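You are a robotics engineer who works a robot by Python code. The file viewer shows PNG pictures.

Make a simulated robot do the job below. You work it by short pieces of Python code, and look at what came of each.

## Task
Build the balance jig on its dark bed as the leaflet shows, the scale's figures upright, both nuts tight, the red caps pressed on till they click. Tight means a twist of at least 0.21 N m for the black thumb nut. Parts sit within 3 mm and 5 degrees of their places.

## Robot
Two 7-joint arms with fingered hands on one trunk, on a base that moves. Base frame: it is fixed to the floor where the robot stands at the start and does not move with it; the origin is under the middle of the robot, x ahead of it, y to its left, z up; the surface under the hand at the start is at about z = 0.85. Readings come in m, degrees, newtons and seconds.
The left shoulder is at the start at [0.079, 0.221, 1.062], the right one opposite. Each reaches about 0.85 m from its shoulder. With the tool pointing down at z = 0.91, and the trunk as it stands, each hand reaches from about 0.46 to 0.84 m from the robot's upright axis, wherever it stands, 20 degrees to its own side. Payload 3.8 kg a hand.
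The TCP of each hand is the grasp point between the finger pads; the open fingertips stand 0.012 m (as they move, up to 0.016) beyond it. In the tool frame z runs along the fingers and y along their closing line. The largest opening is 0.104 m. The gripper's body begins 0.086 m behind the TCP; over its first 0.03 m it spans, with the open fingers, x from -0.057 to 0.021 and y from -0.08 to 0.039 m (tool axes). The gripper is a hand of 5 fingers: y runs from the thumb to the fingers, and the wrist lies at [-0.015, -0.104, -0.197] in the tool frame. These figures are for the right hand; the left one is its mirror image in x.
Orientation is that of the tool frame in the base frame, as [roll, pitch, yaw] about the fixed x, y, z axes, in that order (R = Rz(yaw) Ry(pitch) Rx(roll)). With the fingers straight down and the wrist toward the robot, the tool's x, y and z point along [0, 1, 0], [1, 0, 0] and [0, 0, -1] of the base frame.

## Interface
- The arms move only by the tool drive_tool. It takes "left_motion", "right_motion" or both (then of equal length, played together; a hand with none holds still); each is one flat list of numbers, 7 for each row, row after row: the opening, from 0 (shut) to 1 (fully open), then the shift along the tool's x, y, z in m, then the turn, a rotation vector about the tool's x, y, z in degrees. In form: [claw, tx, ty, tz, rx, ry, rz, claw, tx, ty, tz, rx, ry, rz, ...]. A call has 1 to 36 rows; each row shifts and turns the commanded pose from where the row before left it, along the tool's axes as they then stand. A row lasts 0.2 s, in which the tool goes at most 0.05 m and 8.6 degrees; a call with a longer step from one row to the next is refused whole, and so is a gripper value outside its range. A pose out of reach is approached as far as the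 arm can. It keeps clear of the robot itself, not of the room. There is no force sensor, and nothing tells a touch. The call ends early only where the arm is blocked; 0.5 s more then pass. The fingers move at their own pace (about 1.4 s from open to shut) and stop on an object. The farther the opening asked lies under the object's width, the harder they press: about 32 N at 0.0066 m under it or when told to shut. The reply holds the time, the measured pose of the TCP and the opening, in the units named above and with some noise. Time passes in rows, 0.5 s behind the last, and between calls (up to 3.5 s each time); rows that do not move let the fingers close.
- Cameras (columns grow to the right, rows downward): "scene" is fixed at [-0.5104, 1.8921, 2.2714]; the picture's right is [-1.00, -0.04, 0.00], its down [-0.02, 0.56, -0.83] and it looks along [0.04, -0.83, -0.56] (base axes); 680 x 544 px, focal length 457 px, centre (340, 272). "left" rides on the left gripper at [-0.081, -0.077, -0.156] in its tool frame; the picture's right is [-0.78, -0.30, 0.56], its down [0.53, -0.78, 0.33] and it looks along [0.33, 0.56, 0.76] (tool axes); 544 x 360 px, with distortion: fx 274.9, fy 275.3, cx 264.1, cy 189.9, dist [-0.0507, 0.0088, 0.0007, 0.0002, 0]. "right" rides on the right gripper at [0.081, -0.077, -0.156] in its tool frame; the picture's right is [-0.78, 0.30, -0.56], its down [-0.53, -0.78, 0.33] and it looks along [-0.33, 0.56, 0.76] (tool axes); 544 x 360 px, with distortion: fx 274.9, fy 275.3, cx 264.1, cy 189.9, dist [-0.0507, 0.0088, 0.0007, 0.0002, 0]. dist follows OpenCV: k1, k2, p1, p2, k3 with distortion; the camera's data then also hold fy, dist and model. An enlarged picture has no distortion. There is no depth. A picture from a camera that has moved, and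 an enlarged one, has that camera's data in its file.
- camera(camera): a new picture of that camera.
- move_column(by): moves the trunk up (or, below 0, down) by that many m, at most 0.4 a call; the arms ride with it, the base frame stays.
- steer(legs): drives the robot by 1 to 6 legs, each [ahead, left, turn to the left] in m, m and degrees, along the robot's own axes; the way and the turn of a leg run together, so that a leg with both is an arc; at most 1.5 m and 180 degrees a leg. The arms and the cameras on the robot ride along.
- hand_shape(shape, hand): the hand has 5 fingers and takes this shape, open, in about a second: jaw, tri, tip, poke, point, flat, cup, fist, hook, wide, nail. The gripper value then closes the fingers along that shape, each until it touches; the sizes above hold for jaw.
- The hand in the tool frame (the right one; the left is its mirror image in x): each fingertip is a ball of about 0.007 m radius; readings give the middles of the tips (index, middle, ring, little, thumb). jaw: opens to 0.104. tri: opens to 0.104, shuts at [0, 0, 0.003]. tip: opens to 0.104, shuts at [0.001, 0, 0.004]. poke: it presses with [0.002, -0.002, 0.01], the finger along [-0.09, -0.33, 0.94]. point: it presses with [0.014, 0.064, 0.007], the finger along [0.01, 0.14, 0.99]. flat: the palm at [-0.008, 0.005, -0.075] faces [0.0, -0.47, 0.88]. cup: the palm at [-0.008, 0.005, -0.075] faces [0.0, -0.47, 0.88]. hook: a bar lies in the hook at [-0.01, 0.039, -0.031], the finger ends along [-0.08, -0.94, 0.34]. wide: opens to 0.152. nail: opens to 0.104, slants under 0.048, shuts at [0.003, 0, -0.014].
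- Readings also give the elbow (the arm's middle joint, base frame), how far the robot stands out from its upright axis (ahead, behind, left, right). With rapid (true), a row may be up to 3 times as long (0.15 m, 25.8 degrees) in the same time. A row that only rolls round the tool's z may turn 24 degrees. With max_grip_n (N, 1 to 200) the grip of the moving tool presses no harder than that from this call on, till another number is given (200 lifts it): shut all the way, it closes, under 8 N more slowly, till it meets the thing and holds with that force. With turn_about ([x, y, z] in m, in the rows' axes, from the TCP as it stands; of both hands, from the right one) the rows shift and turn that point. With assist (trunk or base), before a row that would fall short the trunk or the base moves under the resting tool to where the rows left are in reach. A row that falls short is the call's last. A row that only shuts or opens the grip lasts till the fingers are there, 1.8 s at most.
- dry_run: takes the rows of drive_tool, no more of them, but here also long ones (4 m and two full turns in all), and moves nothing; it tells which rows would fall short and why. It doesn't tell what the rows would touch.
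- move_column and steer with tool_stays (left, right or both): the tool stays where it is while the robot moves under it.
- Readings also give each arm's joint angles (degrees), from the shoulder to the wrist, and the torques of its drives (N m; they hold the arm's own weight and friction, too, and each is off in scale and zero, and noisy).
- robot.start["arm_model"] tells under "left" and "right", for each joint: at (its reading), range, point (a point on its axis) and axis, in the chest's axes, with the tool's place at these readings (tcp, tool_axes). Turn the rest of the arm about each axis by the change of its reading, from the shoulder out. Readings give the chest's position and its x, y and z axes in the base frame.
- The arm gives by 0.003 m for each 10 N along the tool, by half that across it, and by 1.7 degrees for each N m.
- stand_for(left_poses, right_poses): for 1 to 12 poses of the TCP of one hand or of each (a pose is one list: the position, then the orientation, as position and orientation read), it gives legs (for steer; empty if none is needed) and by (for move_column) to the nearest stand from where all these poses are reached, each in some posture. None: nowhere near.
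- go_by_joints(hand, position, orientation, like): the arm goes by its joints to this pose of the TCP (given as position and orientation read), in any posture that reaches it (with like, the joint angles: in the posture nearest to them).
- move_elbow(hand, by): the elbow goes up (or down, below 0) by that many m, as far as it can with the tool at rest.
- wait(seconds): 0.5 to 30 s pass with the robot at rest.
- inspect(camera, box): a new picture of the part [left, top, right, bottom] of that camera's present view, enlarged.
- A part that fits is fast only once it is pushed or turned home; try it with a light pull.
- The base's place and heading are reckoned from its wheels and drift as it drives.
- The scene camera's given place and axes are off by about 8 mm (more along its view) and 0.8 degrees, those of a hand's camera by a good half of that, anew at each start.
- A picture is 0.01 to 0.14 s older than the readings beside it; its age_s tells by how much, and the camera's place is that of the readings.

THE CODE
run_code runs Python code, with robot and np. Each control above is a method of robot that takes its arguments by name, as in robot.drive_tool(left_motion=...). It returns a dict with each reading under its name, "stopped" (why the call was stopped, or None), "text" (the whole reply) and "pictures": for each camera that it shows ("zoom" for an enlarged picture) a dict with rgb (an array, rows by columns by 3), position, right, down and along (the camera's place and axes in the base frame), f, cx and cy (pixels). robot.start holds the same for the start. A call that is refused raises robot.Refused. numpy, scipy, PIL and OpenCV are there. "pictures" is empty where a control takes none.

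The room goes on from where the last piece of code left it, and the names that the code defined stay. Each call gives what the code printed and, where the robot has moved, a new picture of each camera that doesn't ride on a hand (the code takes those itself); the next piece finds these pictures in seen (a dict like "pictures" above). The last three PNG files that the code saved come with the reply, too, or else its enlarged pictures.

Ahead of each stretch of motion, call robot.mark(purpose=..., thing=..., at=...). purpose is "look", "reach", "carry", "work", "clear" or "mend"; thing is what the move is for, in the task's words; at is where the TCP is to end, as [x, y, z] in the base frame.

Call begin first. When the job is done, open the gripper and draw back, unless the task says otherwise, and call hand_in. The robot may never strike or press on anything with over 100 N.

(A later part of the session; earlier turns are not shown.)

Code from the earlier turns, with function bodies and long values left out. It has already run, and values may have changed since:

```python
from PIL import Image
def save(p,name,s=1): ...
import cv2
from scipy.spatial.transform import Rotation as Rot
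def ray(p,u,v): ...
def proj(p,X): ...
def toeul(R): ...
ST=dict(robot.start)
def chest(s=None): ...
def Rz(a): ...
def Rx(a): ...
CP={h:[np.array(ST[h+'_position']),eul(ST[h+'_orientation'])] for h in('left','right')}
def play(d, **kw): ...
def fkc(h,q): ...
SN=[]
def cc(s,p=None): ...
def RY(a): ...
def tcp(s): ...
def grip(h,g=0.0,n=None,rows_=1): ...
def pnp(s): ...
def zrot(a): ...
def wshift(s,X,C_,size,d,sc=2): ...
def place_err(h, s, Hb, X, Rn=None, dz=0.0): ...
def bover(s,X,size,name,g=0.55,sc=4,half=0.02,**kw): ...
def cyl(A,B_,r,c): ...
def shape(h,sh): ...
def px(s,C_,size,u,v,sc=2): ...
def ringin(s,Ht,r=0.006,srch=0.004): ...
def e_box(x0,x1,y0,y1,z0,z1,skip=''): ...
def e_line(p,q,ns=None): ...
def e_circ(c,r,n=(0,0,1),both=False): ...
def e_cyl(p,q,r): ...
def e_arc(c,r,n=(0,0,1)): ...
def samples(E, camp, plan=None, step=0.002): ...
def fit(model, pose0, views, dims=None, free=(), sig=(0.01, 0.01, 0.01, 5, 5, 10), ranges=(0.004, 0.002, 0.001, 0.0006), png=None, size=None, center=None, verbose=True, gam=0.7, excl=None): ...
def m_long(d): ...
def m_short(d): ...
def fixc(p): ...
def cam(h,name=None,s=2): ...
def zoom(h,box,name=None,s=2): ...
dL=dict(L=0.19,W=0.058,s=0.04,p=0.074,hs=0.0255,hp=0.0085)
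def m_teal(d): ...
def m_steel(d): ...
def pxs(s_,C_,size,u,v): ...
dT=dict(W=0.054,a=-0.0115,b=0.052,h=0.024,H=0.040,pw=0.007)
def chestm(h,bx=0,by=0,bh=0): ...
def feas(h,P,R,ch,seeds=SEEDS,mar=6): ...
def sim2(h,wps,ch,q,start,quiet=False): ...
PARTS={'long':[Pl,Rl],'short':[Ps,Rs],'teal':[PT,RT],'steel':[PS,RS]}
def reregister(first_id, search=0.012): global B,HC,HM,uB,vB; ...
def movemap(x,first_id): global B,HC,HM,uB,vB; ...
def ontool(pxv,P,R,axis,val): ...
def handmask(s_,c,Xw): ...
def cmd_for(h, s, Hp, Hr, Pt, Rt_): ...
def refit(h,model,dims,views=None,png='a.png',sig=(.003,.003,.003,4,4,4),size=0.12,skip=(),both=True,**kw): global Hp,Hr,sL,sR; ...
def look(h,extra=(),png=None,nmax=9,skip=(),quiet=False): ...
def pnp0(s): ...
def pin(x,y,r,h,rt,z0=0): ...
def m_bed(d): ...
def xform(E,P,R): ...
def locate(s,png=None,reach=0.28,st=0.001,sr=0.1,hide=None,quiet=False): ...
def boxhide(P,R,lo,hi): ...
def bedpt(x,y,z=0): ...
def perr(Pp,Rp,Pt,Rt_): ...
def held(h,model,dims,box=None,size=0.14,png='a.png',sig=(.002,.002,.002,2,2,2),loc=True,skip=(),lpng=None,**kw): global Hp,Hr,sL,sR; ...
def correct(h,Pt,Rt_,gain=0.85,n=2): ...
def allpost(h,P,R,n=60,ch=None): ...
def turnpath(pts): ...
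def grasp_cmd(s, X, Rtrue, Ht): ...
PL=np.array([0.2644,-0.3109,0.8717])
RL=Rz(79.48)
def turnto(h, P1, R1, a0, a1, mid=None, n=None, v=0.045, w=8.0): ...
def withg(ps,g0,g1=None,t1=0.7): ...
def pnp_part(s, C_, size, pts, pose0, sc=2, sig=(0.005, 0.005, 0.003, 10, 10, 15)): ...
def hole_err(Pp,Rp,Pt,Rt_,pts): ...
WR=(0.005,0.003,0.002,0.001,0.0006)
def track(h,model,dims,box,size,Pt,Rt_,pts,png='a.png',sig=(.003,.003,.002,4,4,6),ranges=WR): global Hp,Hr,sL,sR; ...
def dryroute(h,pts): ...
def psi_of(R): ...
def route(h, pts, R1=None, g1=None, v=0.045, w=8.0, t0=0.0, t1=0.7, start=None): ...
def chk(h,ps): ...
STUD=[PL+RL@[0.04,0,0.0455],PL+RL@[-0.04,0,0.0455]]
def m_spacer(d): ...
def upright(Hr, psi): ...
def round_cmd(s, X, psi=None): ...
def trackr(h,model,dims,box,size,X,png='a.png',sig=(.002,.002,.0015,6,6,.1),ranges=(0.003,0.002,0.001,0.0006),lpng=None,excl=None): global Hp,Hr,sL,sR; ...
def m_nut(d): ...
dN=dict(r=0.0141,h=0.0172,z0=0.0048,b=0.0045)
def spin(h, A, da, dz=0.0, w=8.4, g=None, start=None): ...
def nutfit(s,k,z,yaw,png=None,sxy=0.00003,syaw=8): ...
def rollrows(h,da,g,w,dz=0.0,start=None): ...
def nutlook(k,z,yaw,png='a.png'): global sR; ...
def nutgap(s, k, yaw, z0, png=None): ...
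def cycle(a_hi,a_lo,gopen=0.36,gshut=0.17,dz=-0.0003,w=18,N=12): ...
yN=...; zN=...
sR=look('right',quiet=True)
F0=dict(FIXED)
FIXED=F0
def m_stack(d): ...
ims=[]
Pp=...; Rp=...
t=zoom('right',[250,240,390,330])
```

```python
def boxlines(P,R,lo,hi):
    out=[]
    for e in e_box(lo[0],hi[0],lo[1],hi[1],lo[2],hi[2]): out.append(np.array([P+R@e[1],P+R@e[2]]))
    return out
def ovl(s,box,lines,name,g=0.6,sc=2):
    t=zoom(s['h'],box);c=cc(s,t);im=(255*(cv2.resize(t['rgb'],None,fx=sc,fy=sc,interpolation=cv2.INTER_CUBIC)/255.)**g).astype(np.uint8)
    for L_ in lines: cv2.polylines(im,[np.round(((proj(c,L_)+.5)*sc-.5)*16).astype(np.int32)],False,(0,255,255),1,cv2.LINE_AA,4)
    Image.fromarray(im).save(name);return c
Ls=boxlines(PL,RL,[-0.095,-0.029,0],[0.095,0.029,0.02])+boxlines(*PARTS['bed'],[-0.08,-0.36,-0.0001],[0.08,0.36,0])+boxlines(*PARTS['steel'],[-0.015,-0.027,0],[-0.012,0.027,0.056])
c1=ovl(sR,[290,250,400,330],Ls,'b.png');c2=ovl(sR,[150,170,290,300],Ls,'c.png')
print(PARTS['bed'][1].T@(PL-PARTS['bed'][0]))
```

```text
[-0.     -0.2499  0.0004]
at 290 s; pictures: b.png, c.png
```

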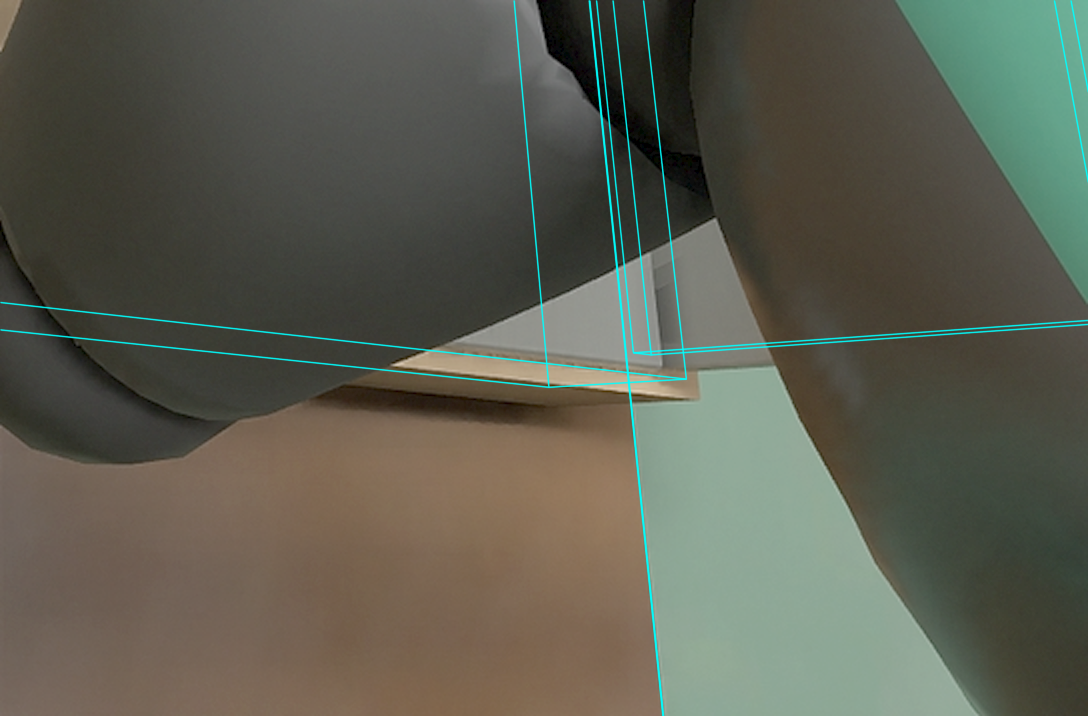

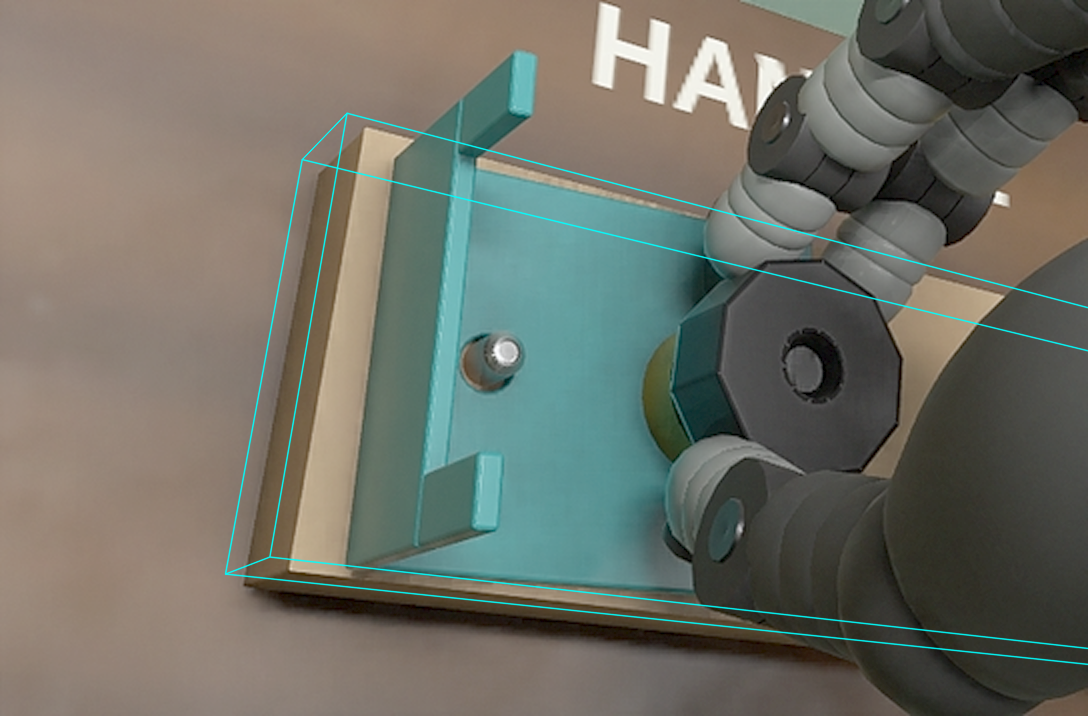

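```python
P,R=tcp(sR)
def onplane(c,u,v,P,R,ax,val):
    o,d=ray(c,u,v);o=R.T@(o-P);d=R.T@d;return o+d*(val-o[ax])/d[ax]
for n,(u,v),x in(('iDIP',(778,120),0.0165),('tIP',(725,530),0.0085),('iPIP',(886,8),0.0175)):
    print(n,(onplane(c2,(u+.5)/2-.5,(v+.5)/2-.5,P,R,0,x)*1000).round(1))
# the open hand, from the picture above the nut
s=[s for s in SN if s['id']==156][0];P2,R2=tcp(s);im=cv2.resize(s['p']['rgb'],None,fx=5,fy=5,interpolation=cv2.INTER_CUBIC)[650:1550,1100:1800]
Image.fromarray((255*(im/255.)**0.5).astype(np.uint8)).save('a.png')
for s in SN[166:]: 
    if s['h']=='right': print(s['id'],s['t'],'cmd z %.4f rd z %.4f'%(s['cmd'][0][2],s['rd'][0][2]),'psi %.0f'%psi_of(s['rd'][1]))
```

```text
iDIP [16.5 25.7 -7.3]
tIP [  8.5 -29.9 -15.6]
iPIP [ 17.5  33.9 -28.9]
166 231.4 cmd z 0.9183 rd z 0.9201 psi 108
167 234.6 cmd z 0.9178 rd z 0.9198 psi -9
168 234.6 cmd z 0.9178 rd z 0.9198 psi -9
169 239.8 cmd z 0.9175 rd z 0.9193 psi 115
170 242.4 cmd z 0.9169 rd z 0.9191 psi -29
171 249.2 cmd z 0.9166 rd z 0.9175 psi -29
172 255.9 cmd z 0.9163 rd z 0.9188 psi -29
173 262.7 cmd z 0.9160 rd z 0.9190 psi -29
174 270.1 cmd z 0.9156 rd z 0.9188 psi -29
175 276.8 cmd z 0.9152 rd z 0.9184 psi -29
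176 283.4 cmd z 0.9148 rd z 0.9184 psi -29
177 290.2 cmd z 0.9144 rd z 0.9192 psi -29
178 290.2 cmd z 0.9144 rd z 0.9192 psi -29
at 290 s; pictures: a.png
```

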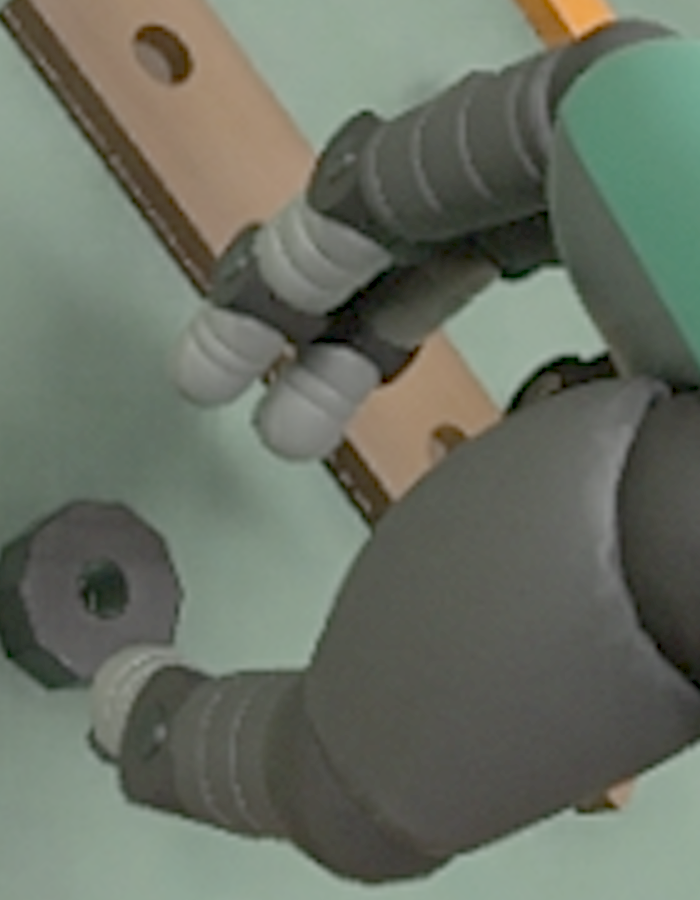

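```python
CP['right'][0][2]=0.9168
tq_closed=np.array(ST['right_joint torques'])
r=grip('right',0.335);print(ST['right_joint torques'],tq_closed)
def boardcheck(png='a.png',k=0):
    global sR,FIXED
    sR=look('right',quiet=True);F0=dict(FIXED)
    FIXED={'bed':F0['bed']};locate(sR,reach=0.35,hide=boxhide(PL,RL,[-0.095,-0.029,0],[0.095,0.029,0.05]));FIXED=F0
    Pp,Rp,d_=fit(m_stack,(PL,RL),[sR],dict(ty=-0.0011),free=('ty',),sig=(.003,.003,.0002,.2,.2,2),png=png,excl=handmask,size=0.1,center=np.array([0.05,0,0.02]),ranges=WR,verbose=False)
    print('board off mm',((Pp-PL)*1000).round(1),(RL.T@Rot.from_matrix(Rp@RL.T).as_rotvec(degrees=True)).round(2),'stud',((Pp+Rp@[0.04,0,0.0455]-STUD[0])*1000).round(1),'teal yaw %.1f'%(d_['ty']*1000));return Pp,Rp
Pp,Rp=boardcheck()
print(robot.dry_run(right_motion=[0.335,0,0,0,0,0,0]).keys())
```

```text
right t 291.9 P [ 0.2697 -0.2723  0.918 ] o [179.9, -0.2, 61.2] err mm [-2.3  0.3  1.2] deg [ 0.1 -0.2  0.2] w 0.0356 q [13.0, 138.0, -75.0, 128.0, 136.0, 15.0, -8.0]
[0.43, 12.51, 3.47, -2.8, 0.03, 0.46, -0.11] [ 0.57 14.29  2.86 -4.98  0.11  0.65 -0.26]
  located: tcp [ 0.2701 -0.2725  0.9179] shift [0.7 0.9 0.3] -cmd [-1.9  0.1  1.1] deg [ 0.03 -0.22  0.21] 5 tiles
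board off mm [-2.  -1.8 -0.1] [-0.02  0.09 -0.07] stud [-1.9 -1.7 -0.1] teal yaw 2.1
dict_keys(['stopped', 'text', 'every row is in reach', 'right fingertips at the last pose, as now bent (base frame)', 'pictures'])
at 292 s; pictures: scene, a.png
```

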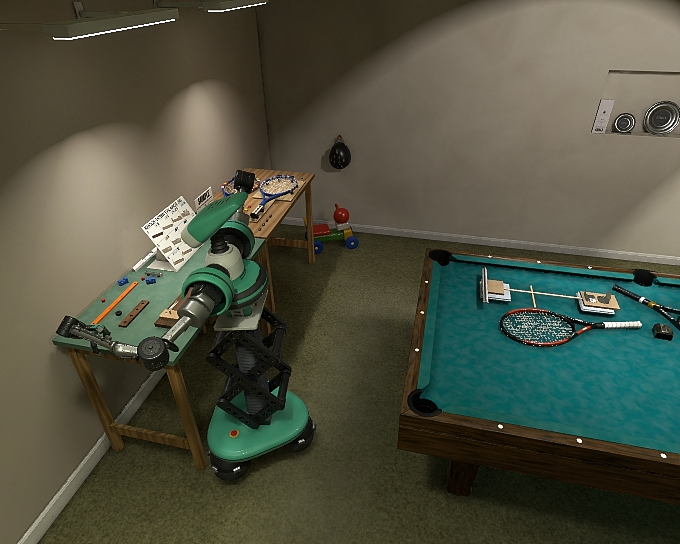

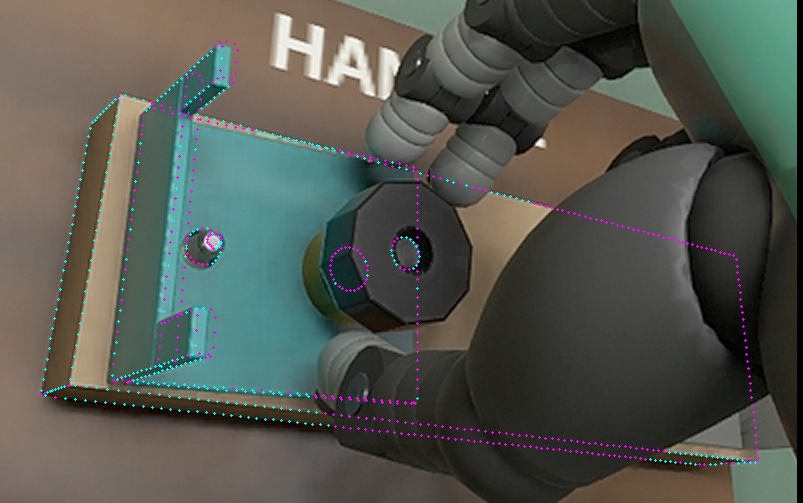

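```python
def nutyaw(k,yaw,png='t.png'):
    # yaw of the nut from the hand camera alone; it is searched near the grip centre
    global sR
    sR=look('right',quiet=True);P,R=tcp(sR);X0=np.r_[P[:2],0.9032];best=None
    for dy in(0,12,24):
        Pp,Rp,_=fit(m_nut,(X0,Rz(yaw+dy)),[sR],dN,sig=(.003,.003,.001,1,1,12),ranges=(0.004,0.002,0.001,0.0006),png='t%d.png'%dy,excl=handmask,size=0.04,verbose=False,gam=0.45)
        im=np.array(Image.open('t%d.png'%dy)).astype(int);q=((im[...,0]==0)&(im[...,1]==255)&(im[...,2]==255)).sum()
        if best is None or q>best[0]: best=(q,Pp,Rp,dy)
    q,Pp,Rp,dy=best;Image.open('t%d.png'%dy).save(png);y=toeul(Rp)[2];y=yaw+(y-yaw+18)%36-18
    print('t',ST['time'],'psi %.1f'%psi_of(R),'nut yaw %.1f'%y,'in hand',((R.T@(Pp-P))*1000).round(1),'twist rd %.2f'%Rot.from_matrix(sR['rd'][1]@sR['cmd'][1].T).as_rotvec(degrees=True)[2],'w',ST['right_width'])
    print('   tq',ST['right_joint torques'],'tips',(np.array(ST['right_fingertips'])[[0,1,4]]*1000).round(1).tolist());return y
yN=nutyaw(0,yN)
P1,R1=CP['right'];Rh=Rz(144)@R1
play({'right':rollrows('right',144,0.335,24)+[(P1,Rh,0.15)]},max_grip_n=22)
yN=nutyaw(0,yN,'a0.png');lagsum=0
for i in range(3):
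    play({'right':rollrows('right',-48,0.15,12)});y0=yN
    yN=nutyaw(0,yN-48+8,'a%d.png'%(i%2+1));lag=yN-y0+48;lagsum+=lag;print('   lag %.1f'%lag)
    if lagsum>9: break
```

```text
t 291.9 psi -28.8 nut yaw -70.5 in hand [-0.7 -0.3 14.4] twist rd 0.20 w 0.0356
   tq [0.43, 12.51, 3.47, -2.8, 0.03, 0.46, -0.11] tips [[9.6, 23.8, 4.5], [-9.0, 24.7, 3.5], [0.2, -26.2, 3.8]]
right t 295.5 P [ 0.2701 -0.272   0.9179] o [180.0, 0.1, -155.0] err mm [-1.9  0.6  1.1] deg [ 0.  -0.1 -0. ] w 0.022 q [85.0, 102.0, -100.0, 84.0, 120.0, -98.0, -136.0]
t 295.5 psi 115.0 nut yaw -70.4 in hand [ 0.8  0.5 14.8] twist rd -0.00 w 0.022
   tq [1.54, 3.24, 8.59, -0.15, 0.43, -0.69, 0.02] tips [[8.0, 17.8, 4.0], [-9.2, 16.2, 2.7], [-1.4, -18.9, 2.1]]
right t 296.8 P [ 0.2693 -0.2723  0.9185] o [-179.8, -0.1, 156.7] err mm [-2.7  0.3  1.7] deg [-0.1  0.2 -0.3] w 0.02 q [84.0, 115.0, -101.0, 92.0, 132.0, -75.0, -104.0]
t 296.8 psi 66.7 nut yaw -117.6 in hand [ 0.7  0.5 15.2] twist rd -0.30 w 0.02
   tq [-0.06, 4.02, 8.98, -0.09, 0.56, -0.36, -0.1] tips [[7.8, 16.3, 4.4], [-9.2, 16.2, 2.7], [-1.4, -18.9, 2.1]]
   lag 0.8
right t 298.2 P [ 0.271  -0.2728  0.9185] o [-179.9, -0.1, 108.9] err mm [-1.  -0.2  1.7] deg [ 0.1  0.1 -0.1] w 0.02 q [78.0, 130.0, -101.0, 110.0, 129.0, -41.0, -64.0]
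t 298.2 psi 18.9 nut yaw -166.5 in hand [ 1.3  0.8 15.4] twist rd -0.10 w 0.02
   tq [-1.68, 5.22, 9.52, -0.87, 0.54, 0.13, -0.12] tips [[8.3, 17.5, 3.8], [-9.2, 16.2, 2.7], [-1.4, -18.9, 2.1]]
   lag -0.9
right t 299.7 P [ 0.2709 -0.2725  0.9183] o [179.8, -0.1, 61.1] err mm [-1.1  0.1  1.5] deg [-0.  -0.2  0.1] w 0.0198 q [12.0, 138.0, -74.0, 128.0, 137.0, 16.0, -9.0]
t 299.7 psi -28.8 nut yaw -214.9 in hand [ 1.2  0.8 15.5] twist rd 0.10 w 0.0198
   tq [0.81, 13.77, 3.42, -2.76, 0.05, 0.37, -0.16] tips [[8.3, 17.5, 3.8], [-8.7, 16.9, 4.0], [-1.4, -18.4, 3.5]]
   lag -0.4
at 300 s; pictures: scene, t12.png, t24.png, a1.png
```

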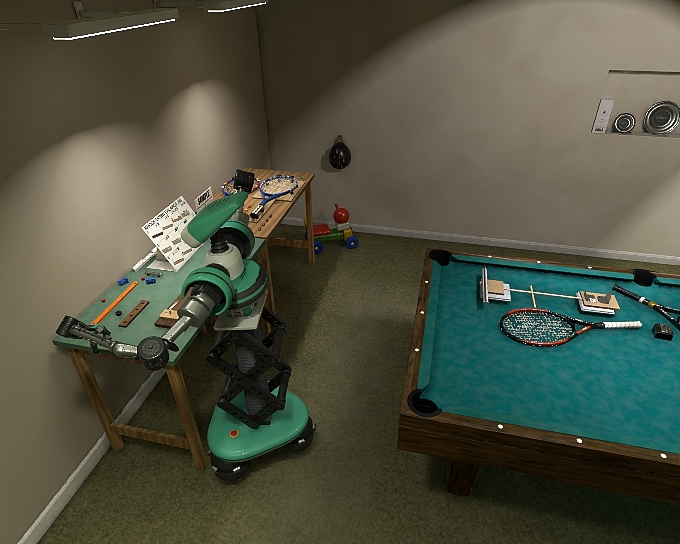

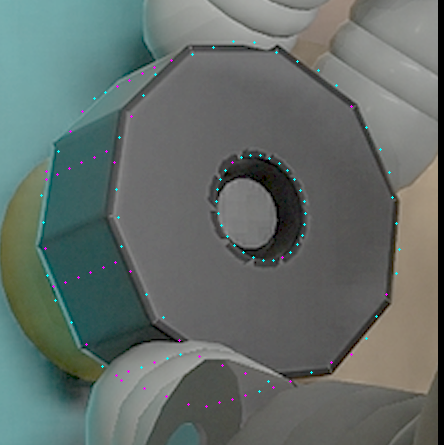

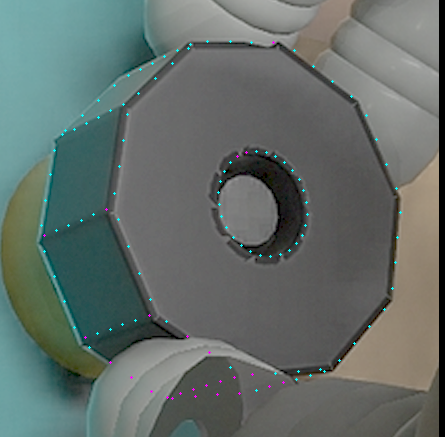

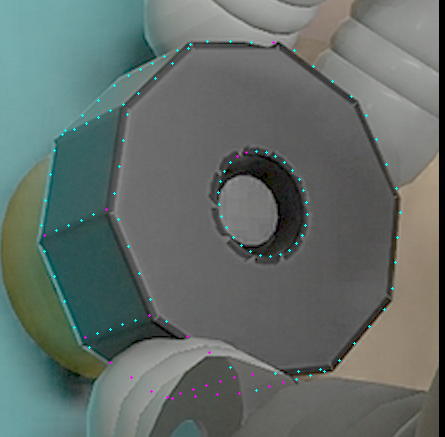

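```python
d=nutgap(sR,0,yN,0.903);print('gap by stud top %.2f'%((d[0]-0.0027)*1000))
P1,R1=CP['right'];Rh=Rz(144)@R1
play({'right':[(P1,R1,0.335)]+rollrows('right',144,0.335,24)+[(P1,Rh,0.15)]},max_grip_n=22)
yN=nutyaw(0,yN,'a0.png');lagsum=0
for i in range(4):
    play({'right':rollrows('right',-36,0.15,12)});y0=yN
    yN=nutyaw(0,yN-36+12,'a%d.png'%(i%2+1));lag=yN-y0+36;lagsum+=lag;print('   lag %.1f'%lag)
    if lagsum>7: break
```

```text
gap by stud top 0.05
right t 305.0 P [ 0.2703 -0.2728  0.9198] o [-180.0, 0.0, -154.9] err mm [-1.7 -0.2  3. ] deg [-0.  -0.   0.1] w 0.0205 q [85.0, 102.0, -100.0, 84.0, 120.0, -98.0, -136.0]
t 305.0 psi 115.1 nut yaw -214.6 in hand [-1.9  1.2 16.7] twist rd 0.10 w 0.0205
   tq [2.03, 2.49, 8.66, 0.1, 0.64, -0.43, -0.13] tips [[9.4, 17.3, 3.6], [-9.0, 17.7, 4.1], [-0.1, -18.2, 2.8]]
right t 306.1 P [ 0.2709 -0.2708  0.9207] o [180.0, -0.3, 168.7] err mm [-1.1  1.8  3.9] deg [ 0.1  0.3 -0.3] w 0.0205 q [84.0, 111.0, -100.0, 88.0, 131.0, -82.0, -112.0]
t 306.1 psi 78.8 nut yaw -245.3 in hand [-2.6  1.  16.6] twist rd -0.30 w 0.0205
   tq [1.02, 2.85, 9.22, -0.21, 0.66, 0.1, -0.21] tips [[9.4, 15.6, 4.8], [-9.0, 18.9, 3.9], [-1.4, -18.5, 3.1]]
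   lag 5.3
right t 307.5 P [ 0.271  -0.2703  0.9202] o [179.8, -0.1, 133.0] err mm [-1.   2.3  3.4] deg [ 0.2 -0.1 -0. ] w 0.0206 q [82.0, 123.0, -102.0, 100.0, 133.0, -59.0, -86.0]
t 307.5 psi 43.0 nut yaw -276.7 in hand [-3.1  1.3 17.6] twist rd -0.00 w 0.0206
   tq [-1.62, 4.35, 10.33, -1.21, 0.4, 0.21, -0.07] tips [[9.4, 15.6, 4.8], [-8.5, 19.3, 3.9], [-1.4, -18.5, 3.1]]
   lag 4.6
at 308 s; pictures: scene, t12.png, t24.png, a2.png
```

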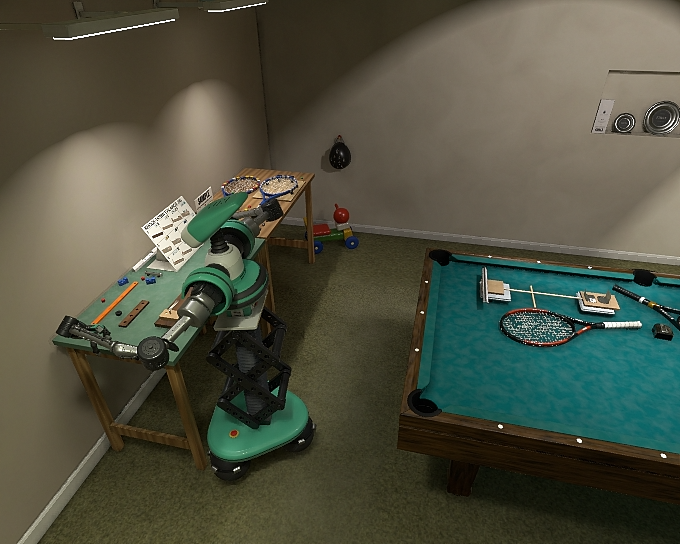

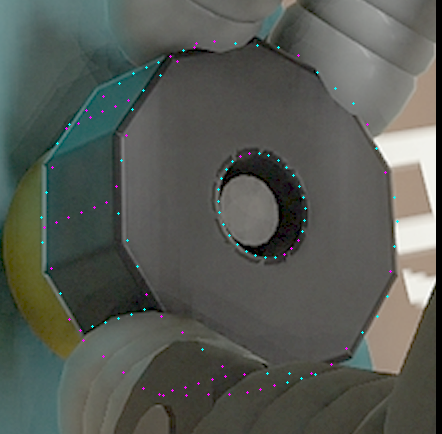

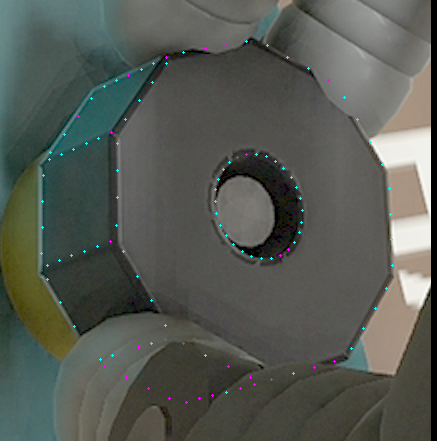

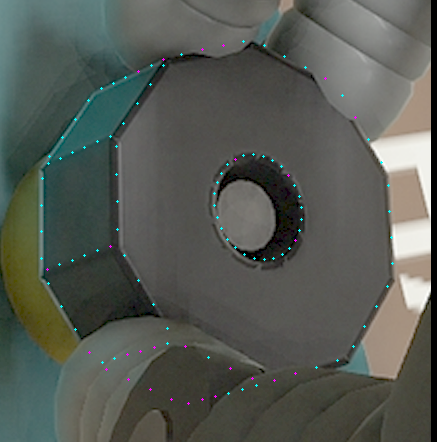

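```python
def wrench(h,dt,at=None):
    c,C=chest();p,r,pts,ax=fkc(h,np.radians(ST[h+'_joint angles']));J=np.vstack([C@np.cross(ax,p-pts).T,C@ax.T])
    sd=np.array([0.5,0.5,0.4,0.4,0.08,0.1,0.05]);A=np.vstack([J.T/sd[:,None],np.diag(1/np.array([8,8,8,.15,.15,1.0]))])
    x=np.linalg.lstsq(A,np.r_[dt/sd,np.zeros(6)],rcond=None)[0];return x,np.sqrt(np.diag(np.linalg.inv(A.T@A)))
P1,R1=CP['right'];P2=P1+[-0.0003,-0.0008,-0.0035];Rh=RY(119)
play({'right':[(P1,R1,0.335),(P2,Rz(4)@R1,0.335)]+rollrows('right',119-psi_of(R1)-4,0.335,24,start=(P2,Rz(4)@R1))+[(P2,Rh,0.335),(P2,Rh,0.14)]},max_grip_n=26)
yN=nutyaw(0,yN,'a0.png');lagsum=0
for i in range(4):
    play({'right':rollrows('right',-24,0.14,8)});y0=yN
    yN=nutyaw(0,yN-12,'a%d.png'%(i%2+1));lag=yN-y0+24;lagsum+=lag;print('   lag %.1f'%lag)
    if lag>9: break
```

```text
right t 311.5 P [ 0.2702 -0.2742  0.9152] o [179.9, 0.0, -151.1] err mm [-1.5 -0.8  1.9] deg [ 0.1  0.  -0.1] w 0.0205 q [82.0, 101.0, -97.0, 84.0, 119.0, -99.0, -139.0]
t 311.5 psi 118.8 nut yaw -275.8 in hand [-1.2  0.9 12.6] twist rd -0.10 w 0.0205
   tq [2.17, 3.54, 8.43, -0.49, 0.47, -0.53, -0.16] tips [[8.2, 17.1, 4.1], [-8.4, 17.9, 4.9], [0.6, -18.0, 2.5]]
right t 312.6 P [ 0.2702 -0.2742  0.9151] o [179.9, 0.0, -175.2] err mm [-1.5 -0.8  1.8] deg [ 0.1  0.  -0.2] w 0.0186 q [84.0, 107.0, -100.0, 85.0, 127.0, -90.0, -123.0]
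t 312.6 psi 95.0 nut yaw -288.2 in hand [-2.3  0.6 12. ] twist rd -0.20 w 0.0186
   tq [1.84, 2.59, 9.76, -0.43, 0.68, -0.33, -0.09] tips [[9.7, 15.3, 4.3], [-7.7, 18.7, 4.6], [-3.1, -18.4, 1.8]]
   lag 11.6
at 313 s; pictures: scene, t12.png, t24.png, a1.png
```

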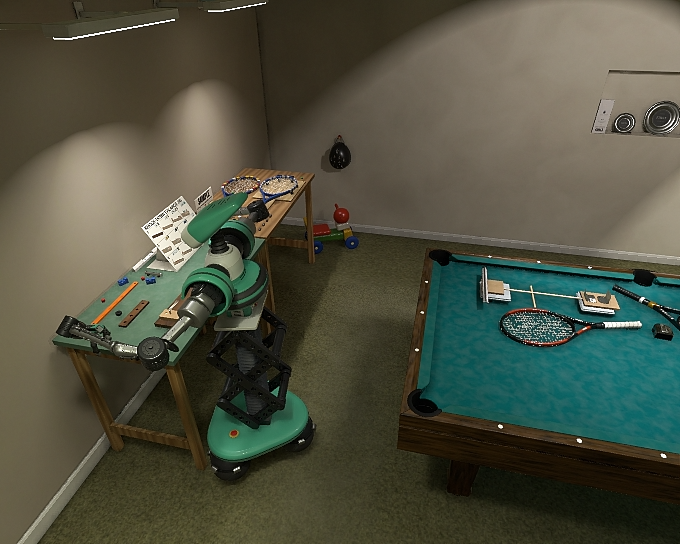

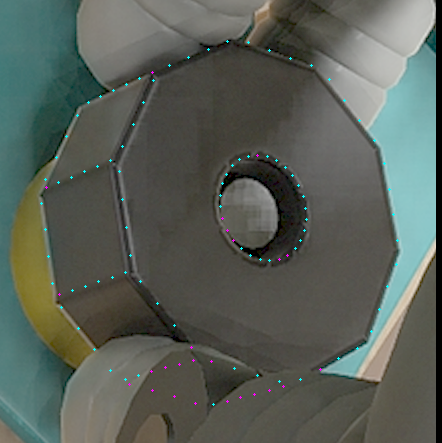

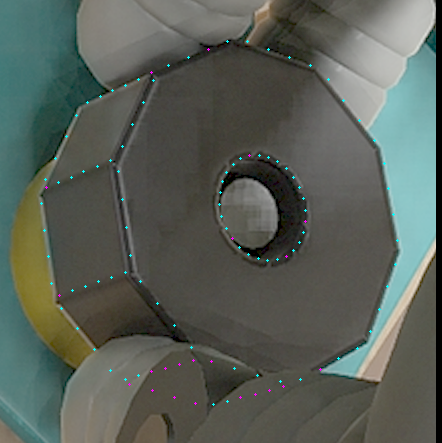

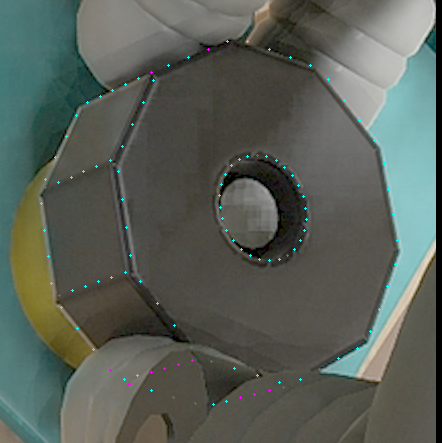

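```python
LOG=[]
def tstep(da,g,k=0,png='a.png',N=None):
    global yN
    play({'right':rollrows('right',-da,g,6)},**({} if N is None else dict(max_grip_n=N)));y0=yN
    yN=nutyaw(k,yN-da/2,png);LOG.append((ST['time'],psi_of(CP['right'][1]),yN,np.array(ST['right_joint torques'])));print('   nut turned %.1f of %d'%(y0-yN,da));return y0-yN
for i in range(3):
    tn=tstep(12,0.14,png='a%d.png'%i)
    if tn<2: break
```

```text
right t 313.4 P [ 0.2706 -0.274   0.9153] o [179.8, 0.0, 173.3] err mm [-1.1 -0.6  2. ] deg [ 0.2 -0.   0.3] w 0.0184 q [84.0, 110.0, -100.0, 87.0, 130.0, -84.0, -115.0]
t 313.4 psi 83.3 nut yaw -301.2 in hand [-1.8  0.6 12.3] twist rd 0.30 w 0.0184
   tq [0.74, 3.48, 9.56, -0.53, 0.7, -0.11, 0.08] tips [[8.1, 16.0, 4.5], [-7.7, 18.7, 4.6], [-1.5, -18.0, 3.0]]
   nut turned 13.0 of 12
right t 314.1 P [ 0.2708 -0.2731  0.9165] o [-179.9, -0.1, 161.2] err mm [-0.9  0.3  3.2] deg [-0.1  0.1  0.2] w 0.0186 q [84.0, 114.0, -101.0, 90.0, 132.0, -77.0, -107.0]
t 314.1 psi 71.2 nut yaw -311.7 in hand [-2.4  1.2 12.8] twist rd 0.20 w 0.0186
   tq [0.0, 3.52, 8.96, -0.56, 0.61, 0.08, 0.09] tips [[8.1, 16.0, 4.5], [-7.7, 18.7, 4.6], [-1.5, -18.0, 3.0]]
   nut turned 10.5 of 12
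right t 314.9 P [ 0.271  -0.2732  0.9165] o [-180.0, -0.2, 149.2] err mm [-0.7  0.2  3.2] deg [0.1 0.2 0.2] w 0.0196 q [83.0, 118.0, -101.0, 94.0, 134.0, -70.0, -98.0]
t 314.9 psi 59.1 nut yaw -318.0 in hand [-2.9  2.1 13.6] twist rd 0.20 w 0.0196
   tq [-0.11, 4.03, 9.86, -0.63, 0.86, -0.03, 0.13] tips [[10.4, 15.1, 3.1], [-9.1, 18.9, 4.0], [-1.6, -16.9, 1.2]]
   nut turned 6.3 of 12
at 315 s; pictures: scene, t12.png, t24.png, a2.png
```

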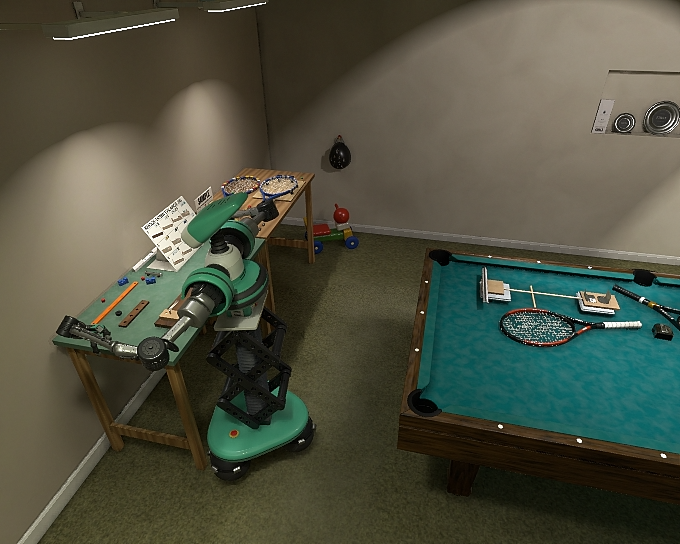

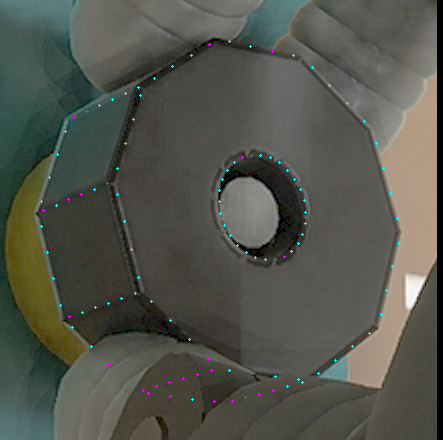

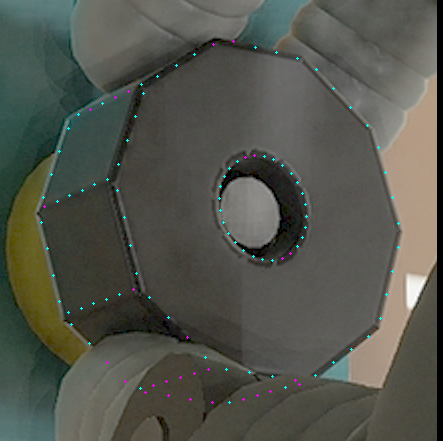

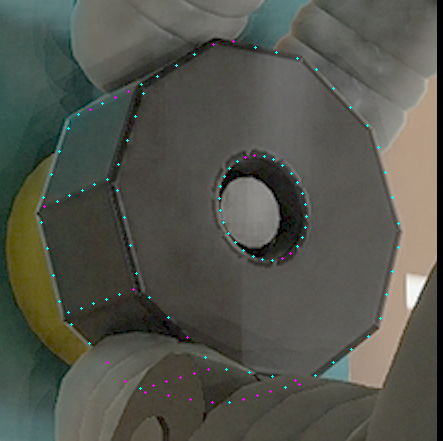

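```python
for i in range(3):
    tn=tstep(12,0.14,png='a%d.png'%i)
    if tn<3: break
```

```text
right t 315.9 P [ 0.2708 -0.2728  0.9167] o [179.7, 0.0, 137.6] err mm [-0.9  0.6  3.4] deg [ 0.2 -0.2  0.6] w 0.0184 q [83.0, 122.0, -102.0, 98.0, 134.0, -62.0, -90.0]
t 315.9 psi 47.5 nut yaw -326.7 in hand [-3.   2.3 13.7] twist rd 0.60 w 0.0184
   tq [-0.59, 3.68, 9.84, -1.16, 0.67, 0.32, 0.12] tips [[9.1, 15.2, 4.4], [-8.8, 18.8, 4.1], [-1.7, -17.7, 1.8]]
   nut turned 8.8 of 12
right t 316.9 P [ 0.2729 -0.2681  0.9176] o [179.8, -0.1, 125.3] err mm [1.2 5.3 4.3] deg [ 0.2 -0.1  0.3] w 0.0153 q [82.0, 126.0, -102.0, 104.0, 132.0, -53.0, -79.0]
t 316.9 psi 35.2 nut yaw -325.7 in hand [ 1.6  1.2 13.7] twist rd 0.30 w 0.0153
   tq [-3.04, 7.19, 9.87, -4.75, -0.52, 0.79, -0.43] tips [[6.6, 7.1, 1.7], [-8.6, 13.6, 2.3], [12.0, 2.7, -4.7]]
   nut turned -1.0 of 12
at 319 s; pictures: scene, t12.png, t24.png, a1.png
```

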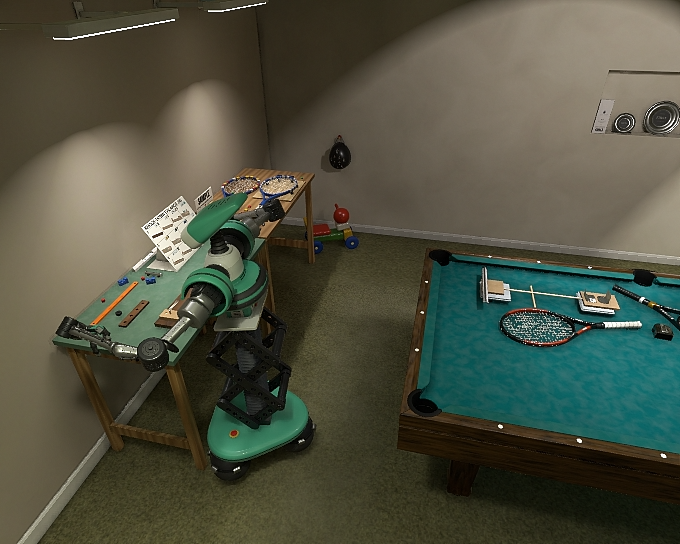

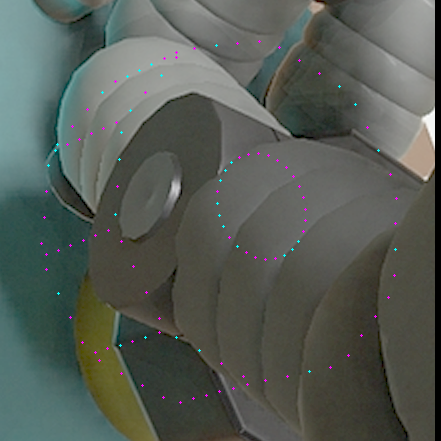

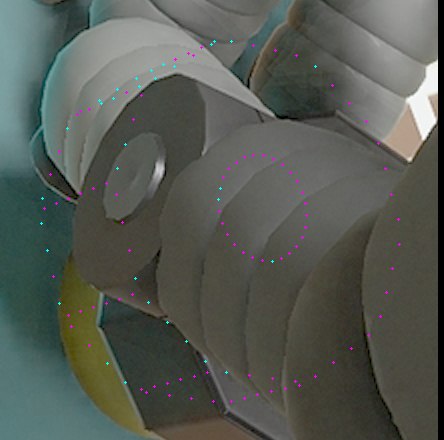

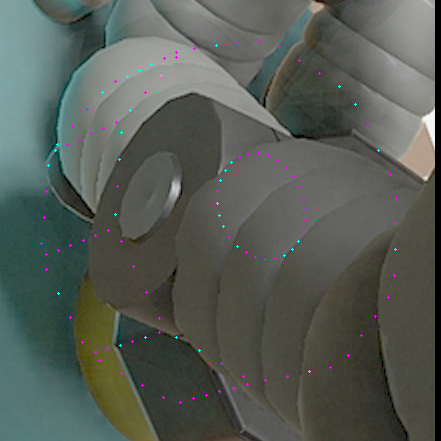

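```python
robot.mark(purpose='mend',thing='black thumb nut',at=[0.271,-0.272,0.916])
grip('right',0.36,rows_=2);print(ST['right_fingertips'],ST['right_joint torques'])
yN=nutyaw(0,-327,'b.png')
Pp,Rp=boardcheck();save(sR['p'],'r.png',2)
```

```text
right t 321.1 P [ 0.2716 -0.2737  0.9156] o [-180.0, -0.1, 125.0] err mm [-0.1 -0.3  2.3] deg [0.1 0.1 0. ] w 0.0377 q [82.0, 126.0, -102.0, 103.0, 132.0, -53.0, -80.0]
[[0.0092, 0.0256, 0.0041], [-0.009, 0.0257, 0.0041], [-0.0258, -0.0066, -0.0567], [-0.0358, -0.0086, -0.062], [0.0006, -0.0264, 0.0037]] [-1.95, 3.48, 9.2, -0.22, 0.46, 0.02, -0.08]
t 321.1 psi 35.2 nut yaw -326.5 in hand [-2.6  0.3 12.6] twist rd 0.00 w 0.0377
   tq [-1.95, 3.48, 9.2, -0.22, 0.46, 0.02, -0.08] tips [[9.2, 25.6, 4.1], [-9.0, 25.7, 4.1], [0.6, -26.4, 3.7]]
  located: tcp [ 0.2709 -0.2721  0.9157] shift [ 0.  -0.   0.2] -cmd [-0.8  1.3  2.4] deg [-0.03 -0.05  0.17] 6 tiles
board off mm [ 1.2 -1.8  0. ] [-0.17  0.05 -0.23] stud [ 1.3 -1.7 -0. ] teal yaw 1.8
at 321 s; pictures: scene, b.png, a.png, r.png
```

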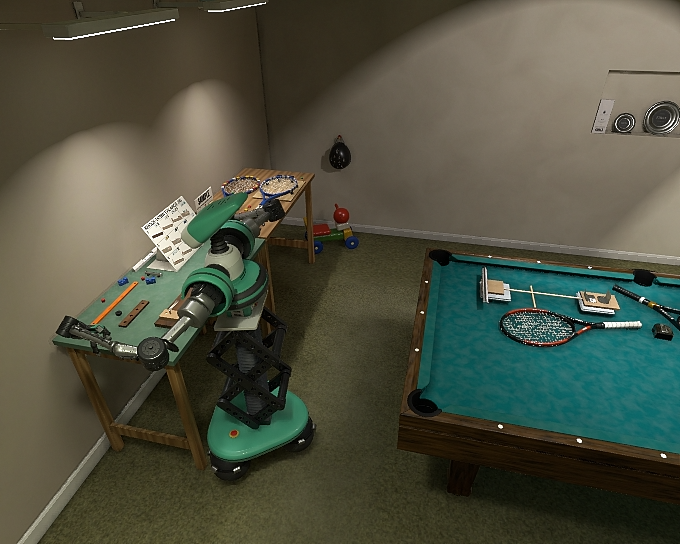

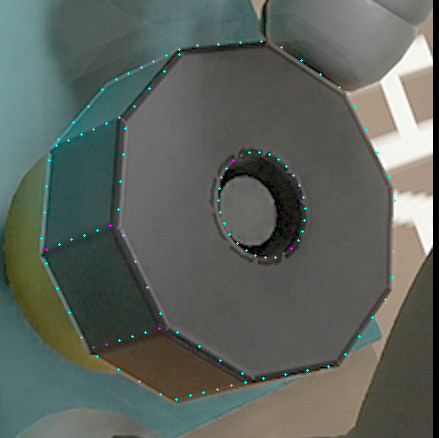

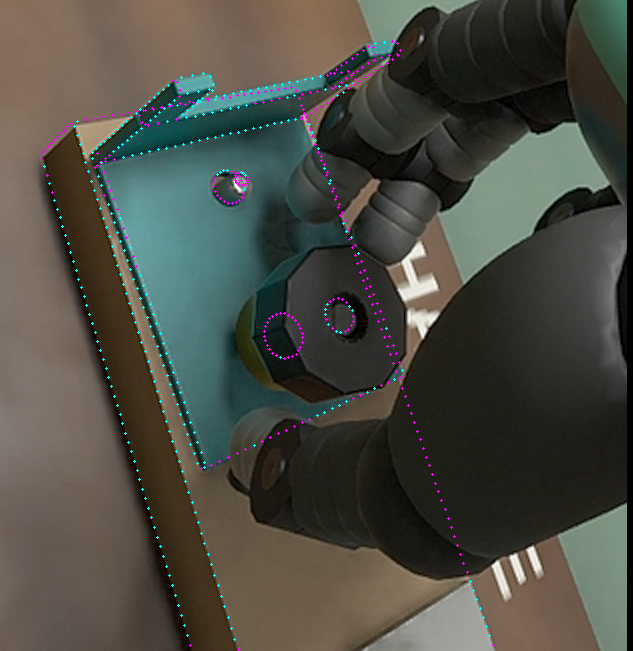

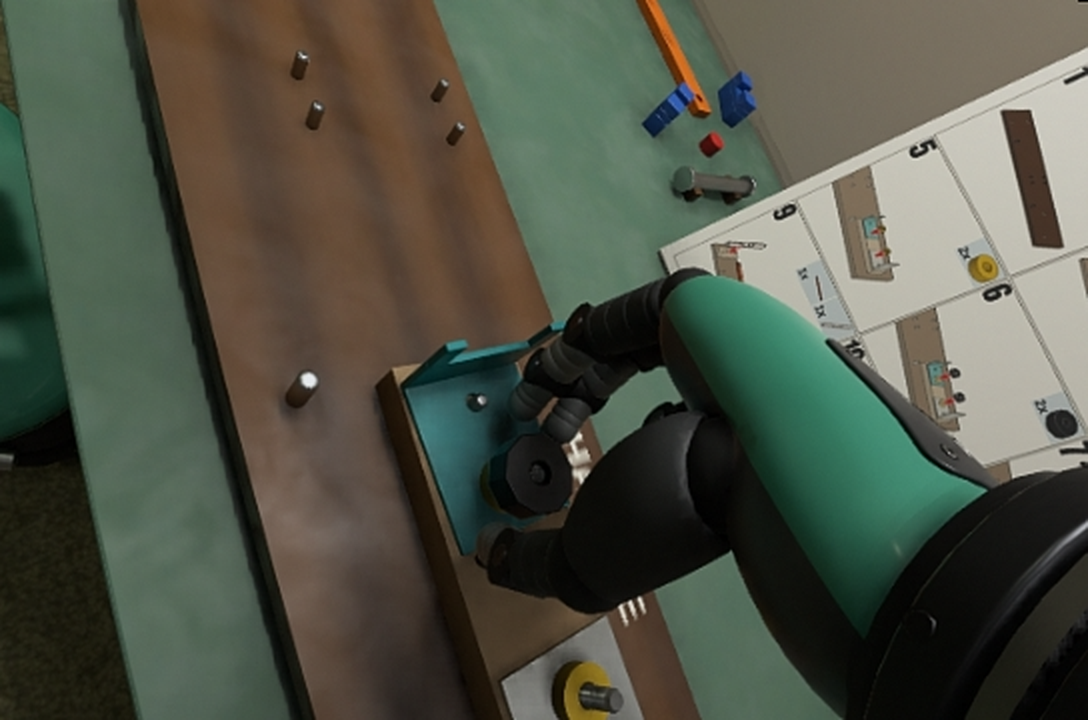

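```python
robot.mark(purpose='work',thing='black thumb nut',at=[0.271,-0.272,0.915])
P1,R1=CP['right'];P2=P1+[0.0003,-0.0003,-0.0012];R2=Rz(4)@R1@Rx(-2)
play({'right':[(P2,R2,0.33),(P2,R2,0.13),(P2,R2,0.13)]},max_grip_n=32)
yN=nutyaw(0,yN,'a0.png');tq0=np.array(ST['right_joint torques'])
for i,da in enumerate((14,8,8)):
    tn=tstep(da,0.13,png='a%d.png'%i)
    if i and tn<4: break
```

```text
right t 322.5 P [ 0.2726 -0.2734  0.9133] o [178.2, 0.0, 129.1] err mm [0.6 0.3 1.2] deg [-0.1  0.2  0.1] w 0.0231 q [84.0, 125.0, -104.0, 101.0, 134.0, -57.0, -85.0]
t 322.5 psi 39.2 nut yaw -326.5 in hand [-1.7  1.2 10.9] twist rd 0.10 w 0.0231
   tq [-1.58, 2.43, 10.53, -0.07, 0.57, 0.37, -0.16] tips [[9.4, 16.7, 3.2], [-9.6, 19.3, 3.0], [0.5, -16.7, 1.6]]
right t 323.7 P [ 0.2704 -0.2718  0.9168] o [178.1, 0.1, 115.2] err mm [-1.6  1.9  4.7] deg [-0.1  0.   0.2] w 0.0204 q [81.0, 129.0, -103.0, 107.0, 133.0, -46.0, -73.0]
t 323.7 psi 25.3 nut yaw -336.6 in hand [-1.  -0.  12.1] twist rd 0.20 w 0.0204
   tq [-1.92, 3.76, 10.46, -1.34, 0.39, 0.76, -0.08] tips [[8.3, 15.0, 3.1], [-10.4, 20.0, 4.3], [-3.6, -16.7, 1.8]]
   nut turned 10.1 of 14
right t 324.7 P [ 0.2704 -0.2713  0.9145] o [178.1, 0.1, 107.3] err mm [-1.6  2.4  2.4] deg [-0.1  0.1  0.3] w 0.0199 q [79.0, 131.0, -103.0, 111.0, 131.0, -39.0, -66.0]
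t 324.7 psi 17.4 nut yaw -328.1 in hand [-4.5  1.9 11.9] twist rd 0.30 w 0.0199
   tq [-2.36, 5.44, 10.12, -1.84, 0.22, 0.75, 0.02] tips [[8.3, 15.0, 3.1], [-6.2, 20.2, 4.0], [-3.6, -16.7, 1.8]]
   nut turned -8.5 of 8
at 325 s; pictures: scene, t12.png, t24.png, a1.png
```

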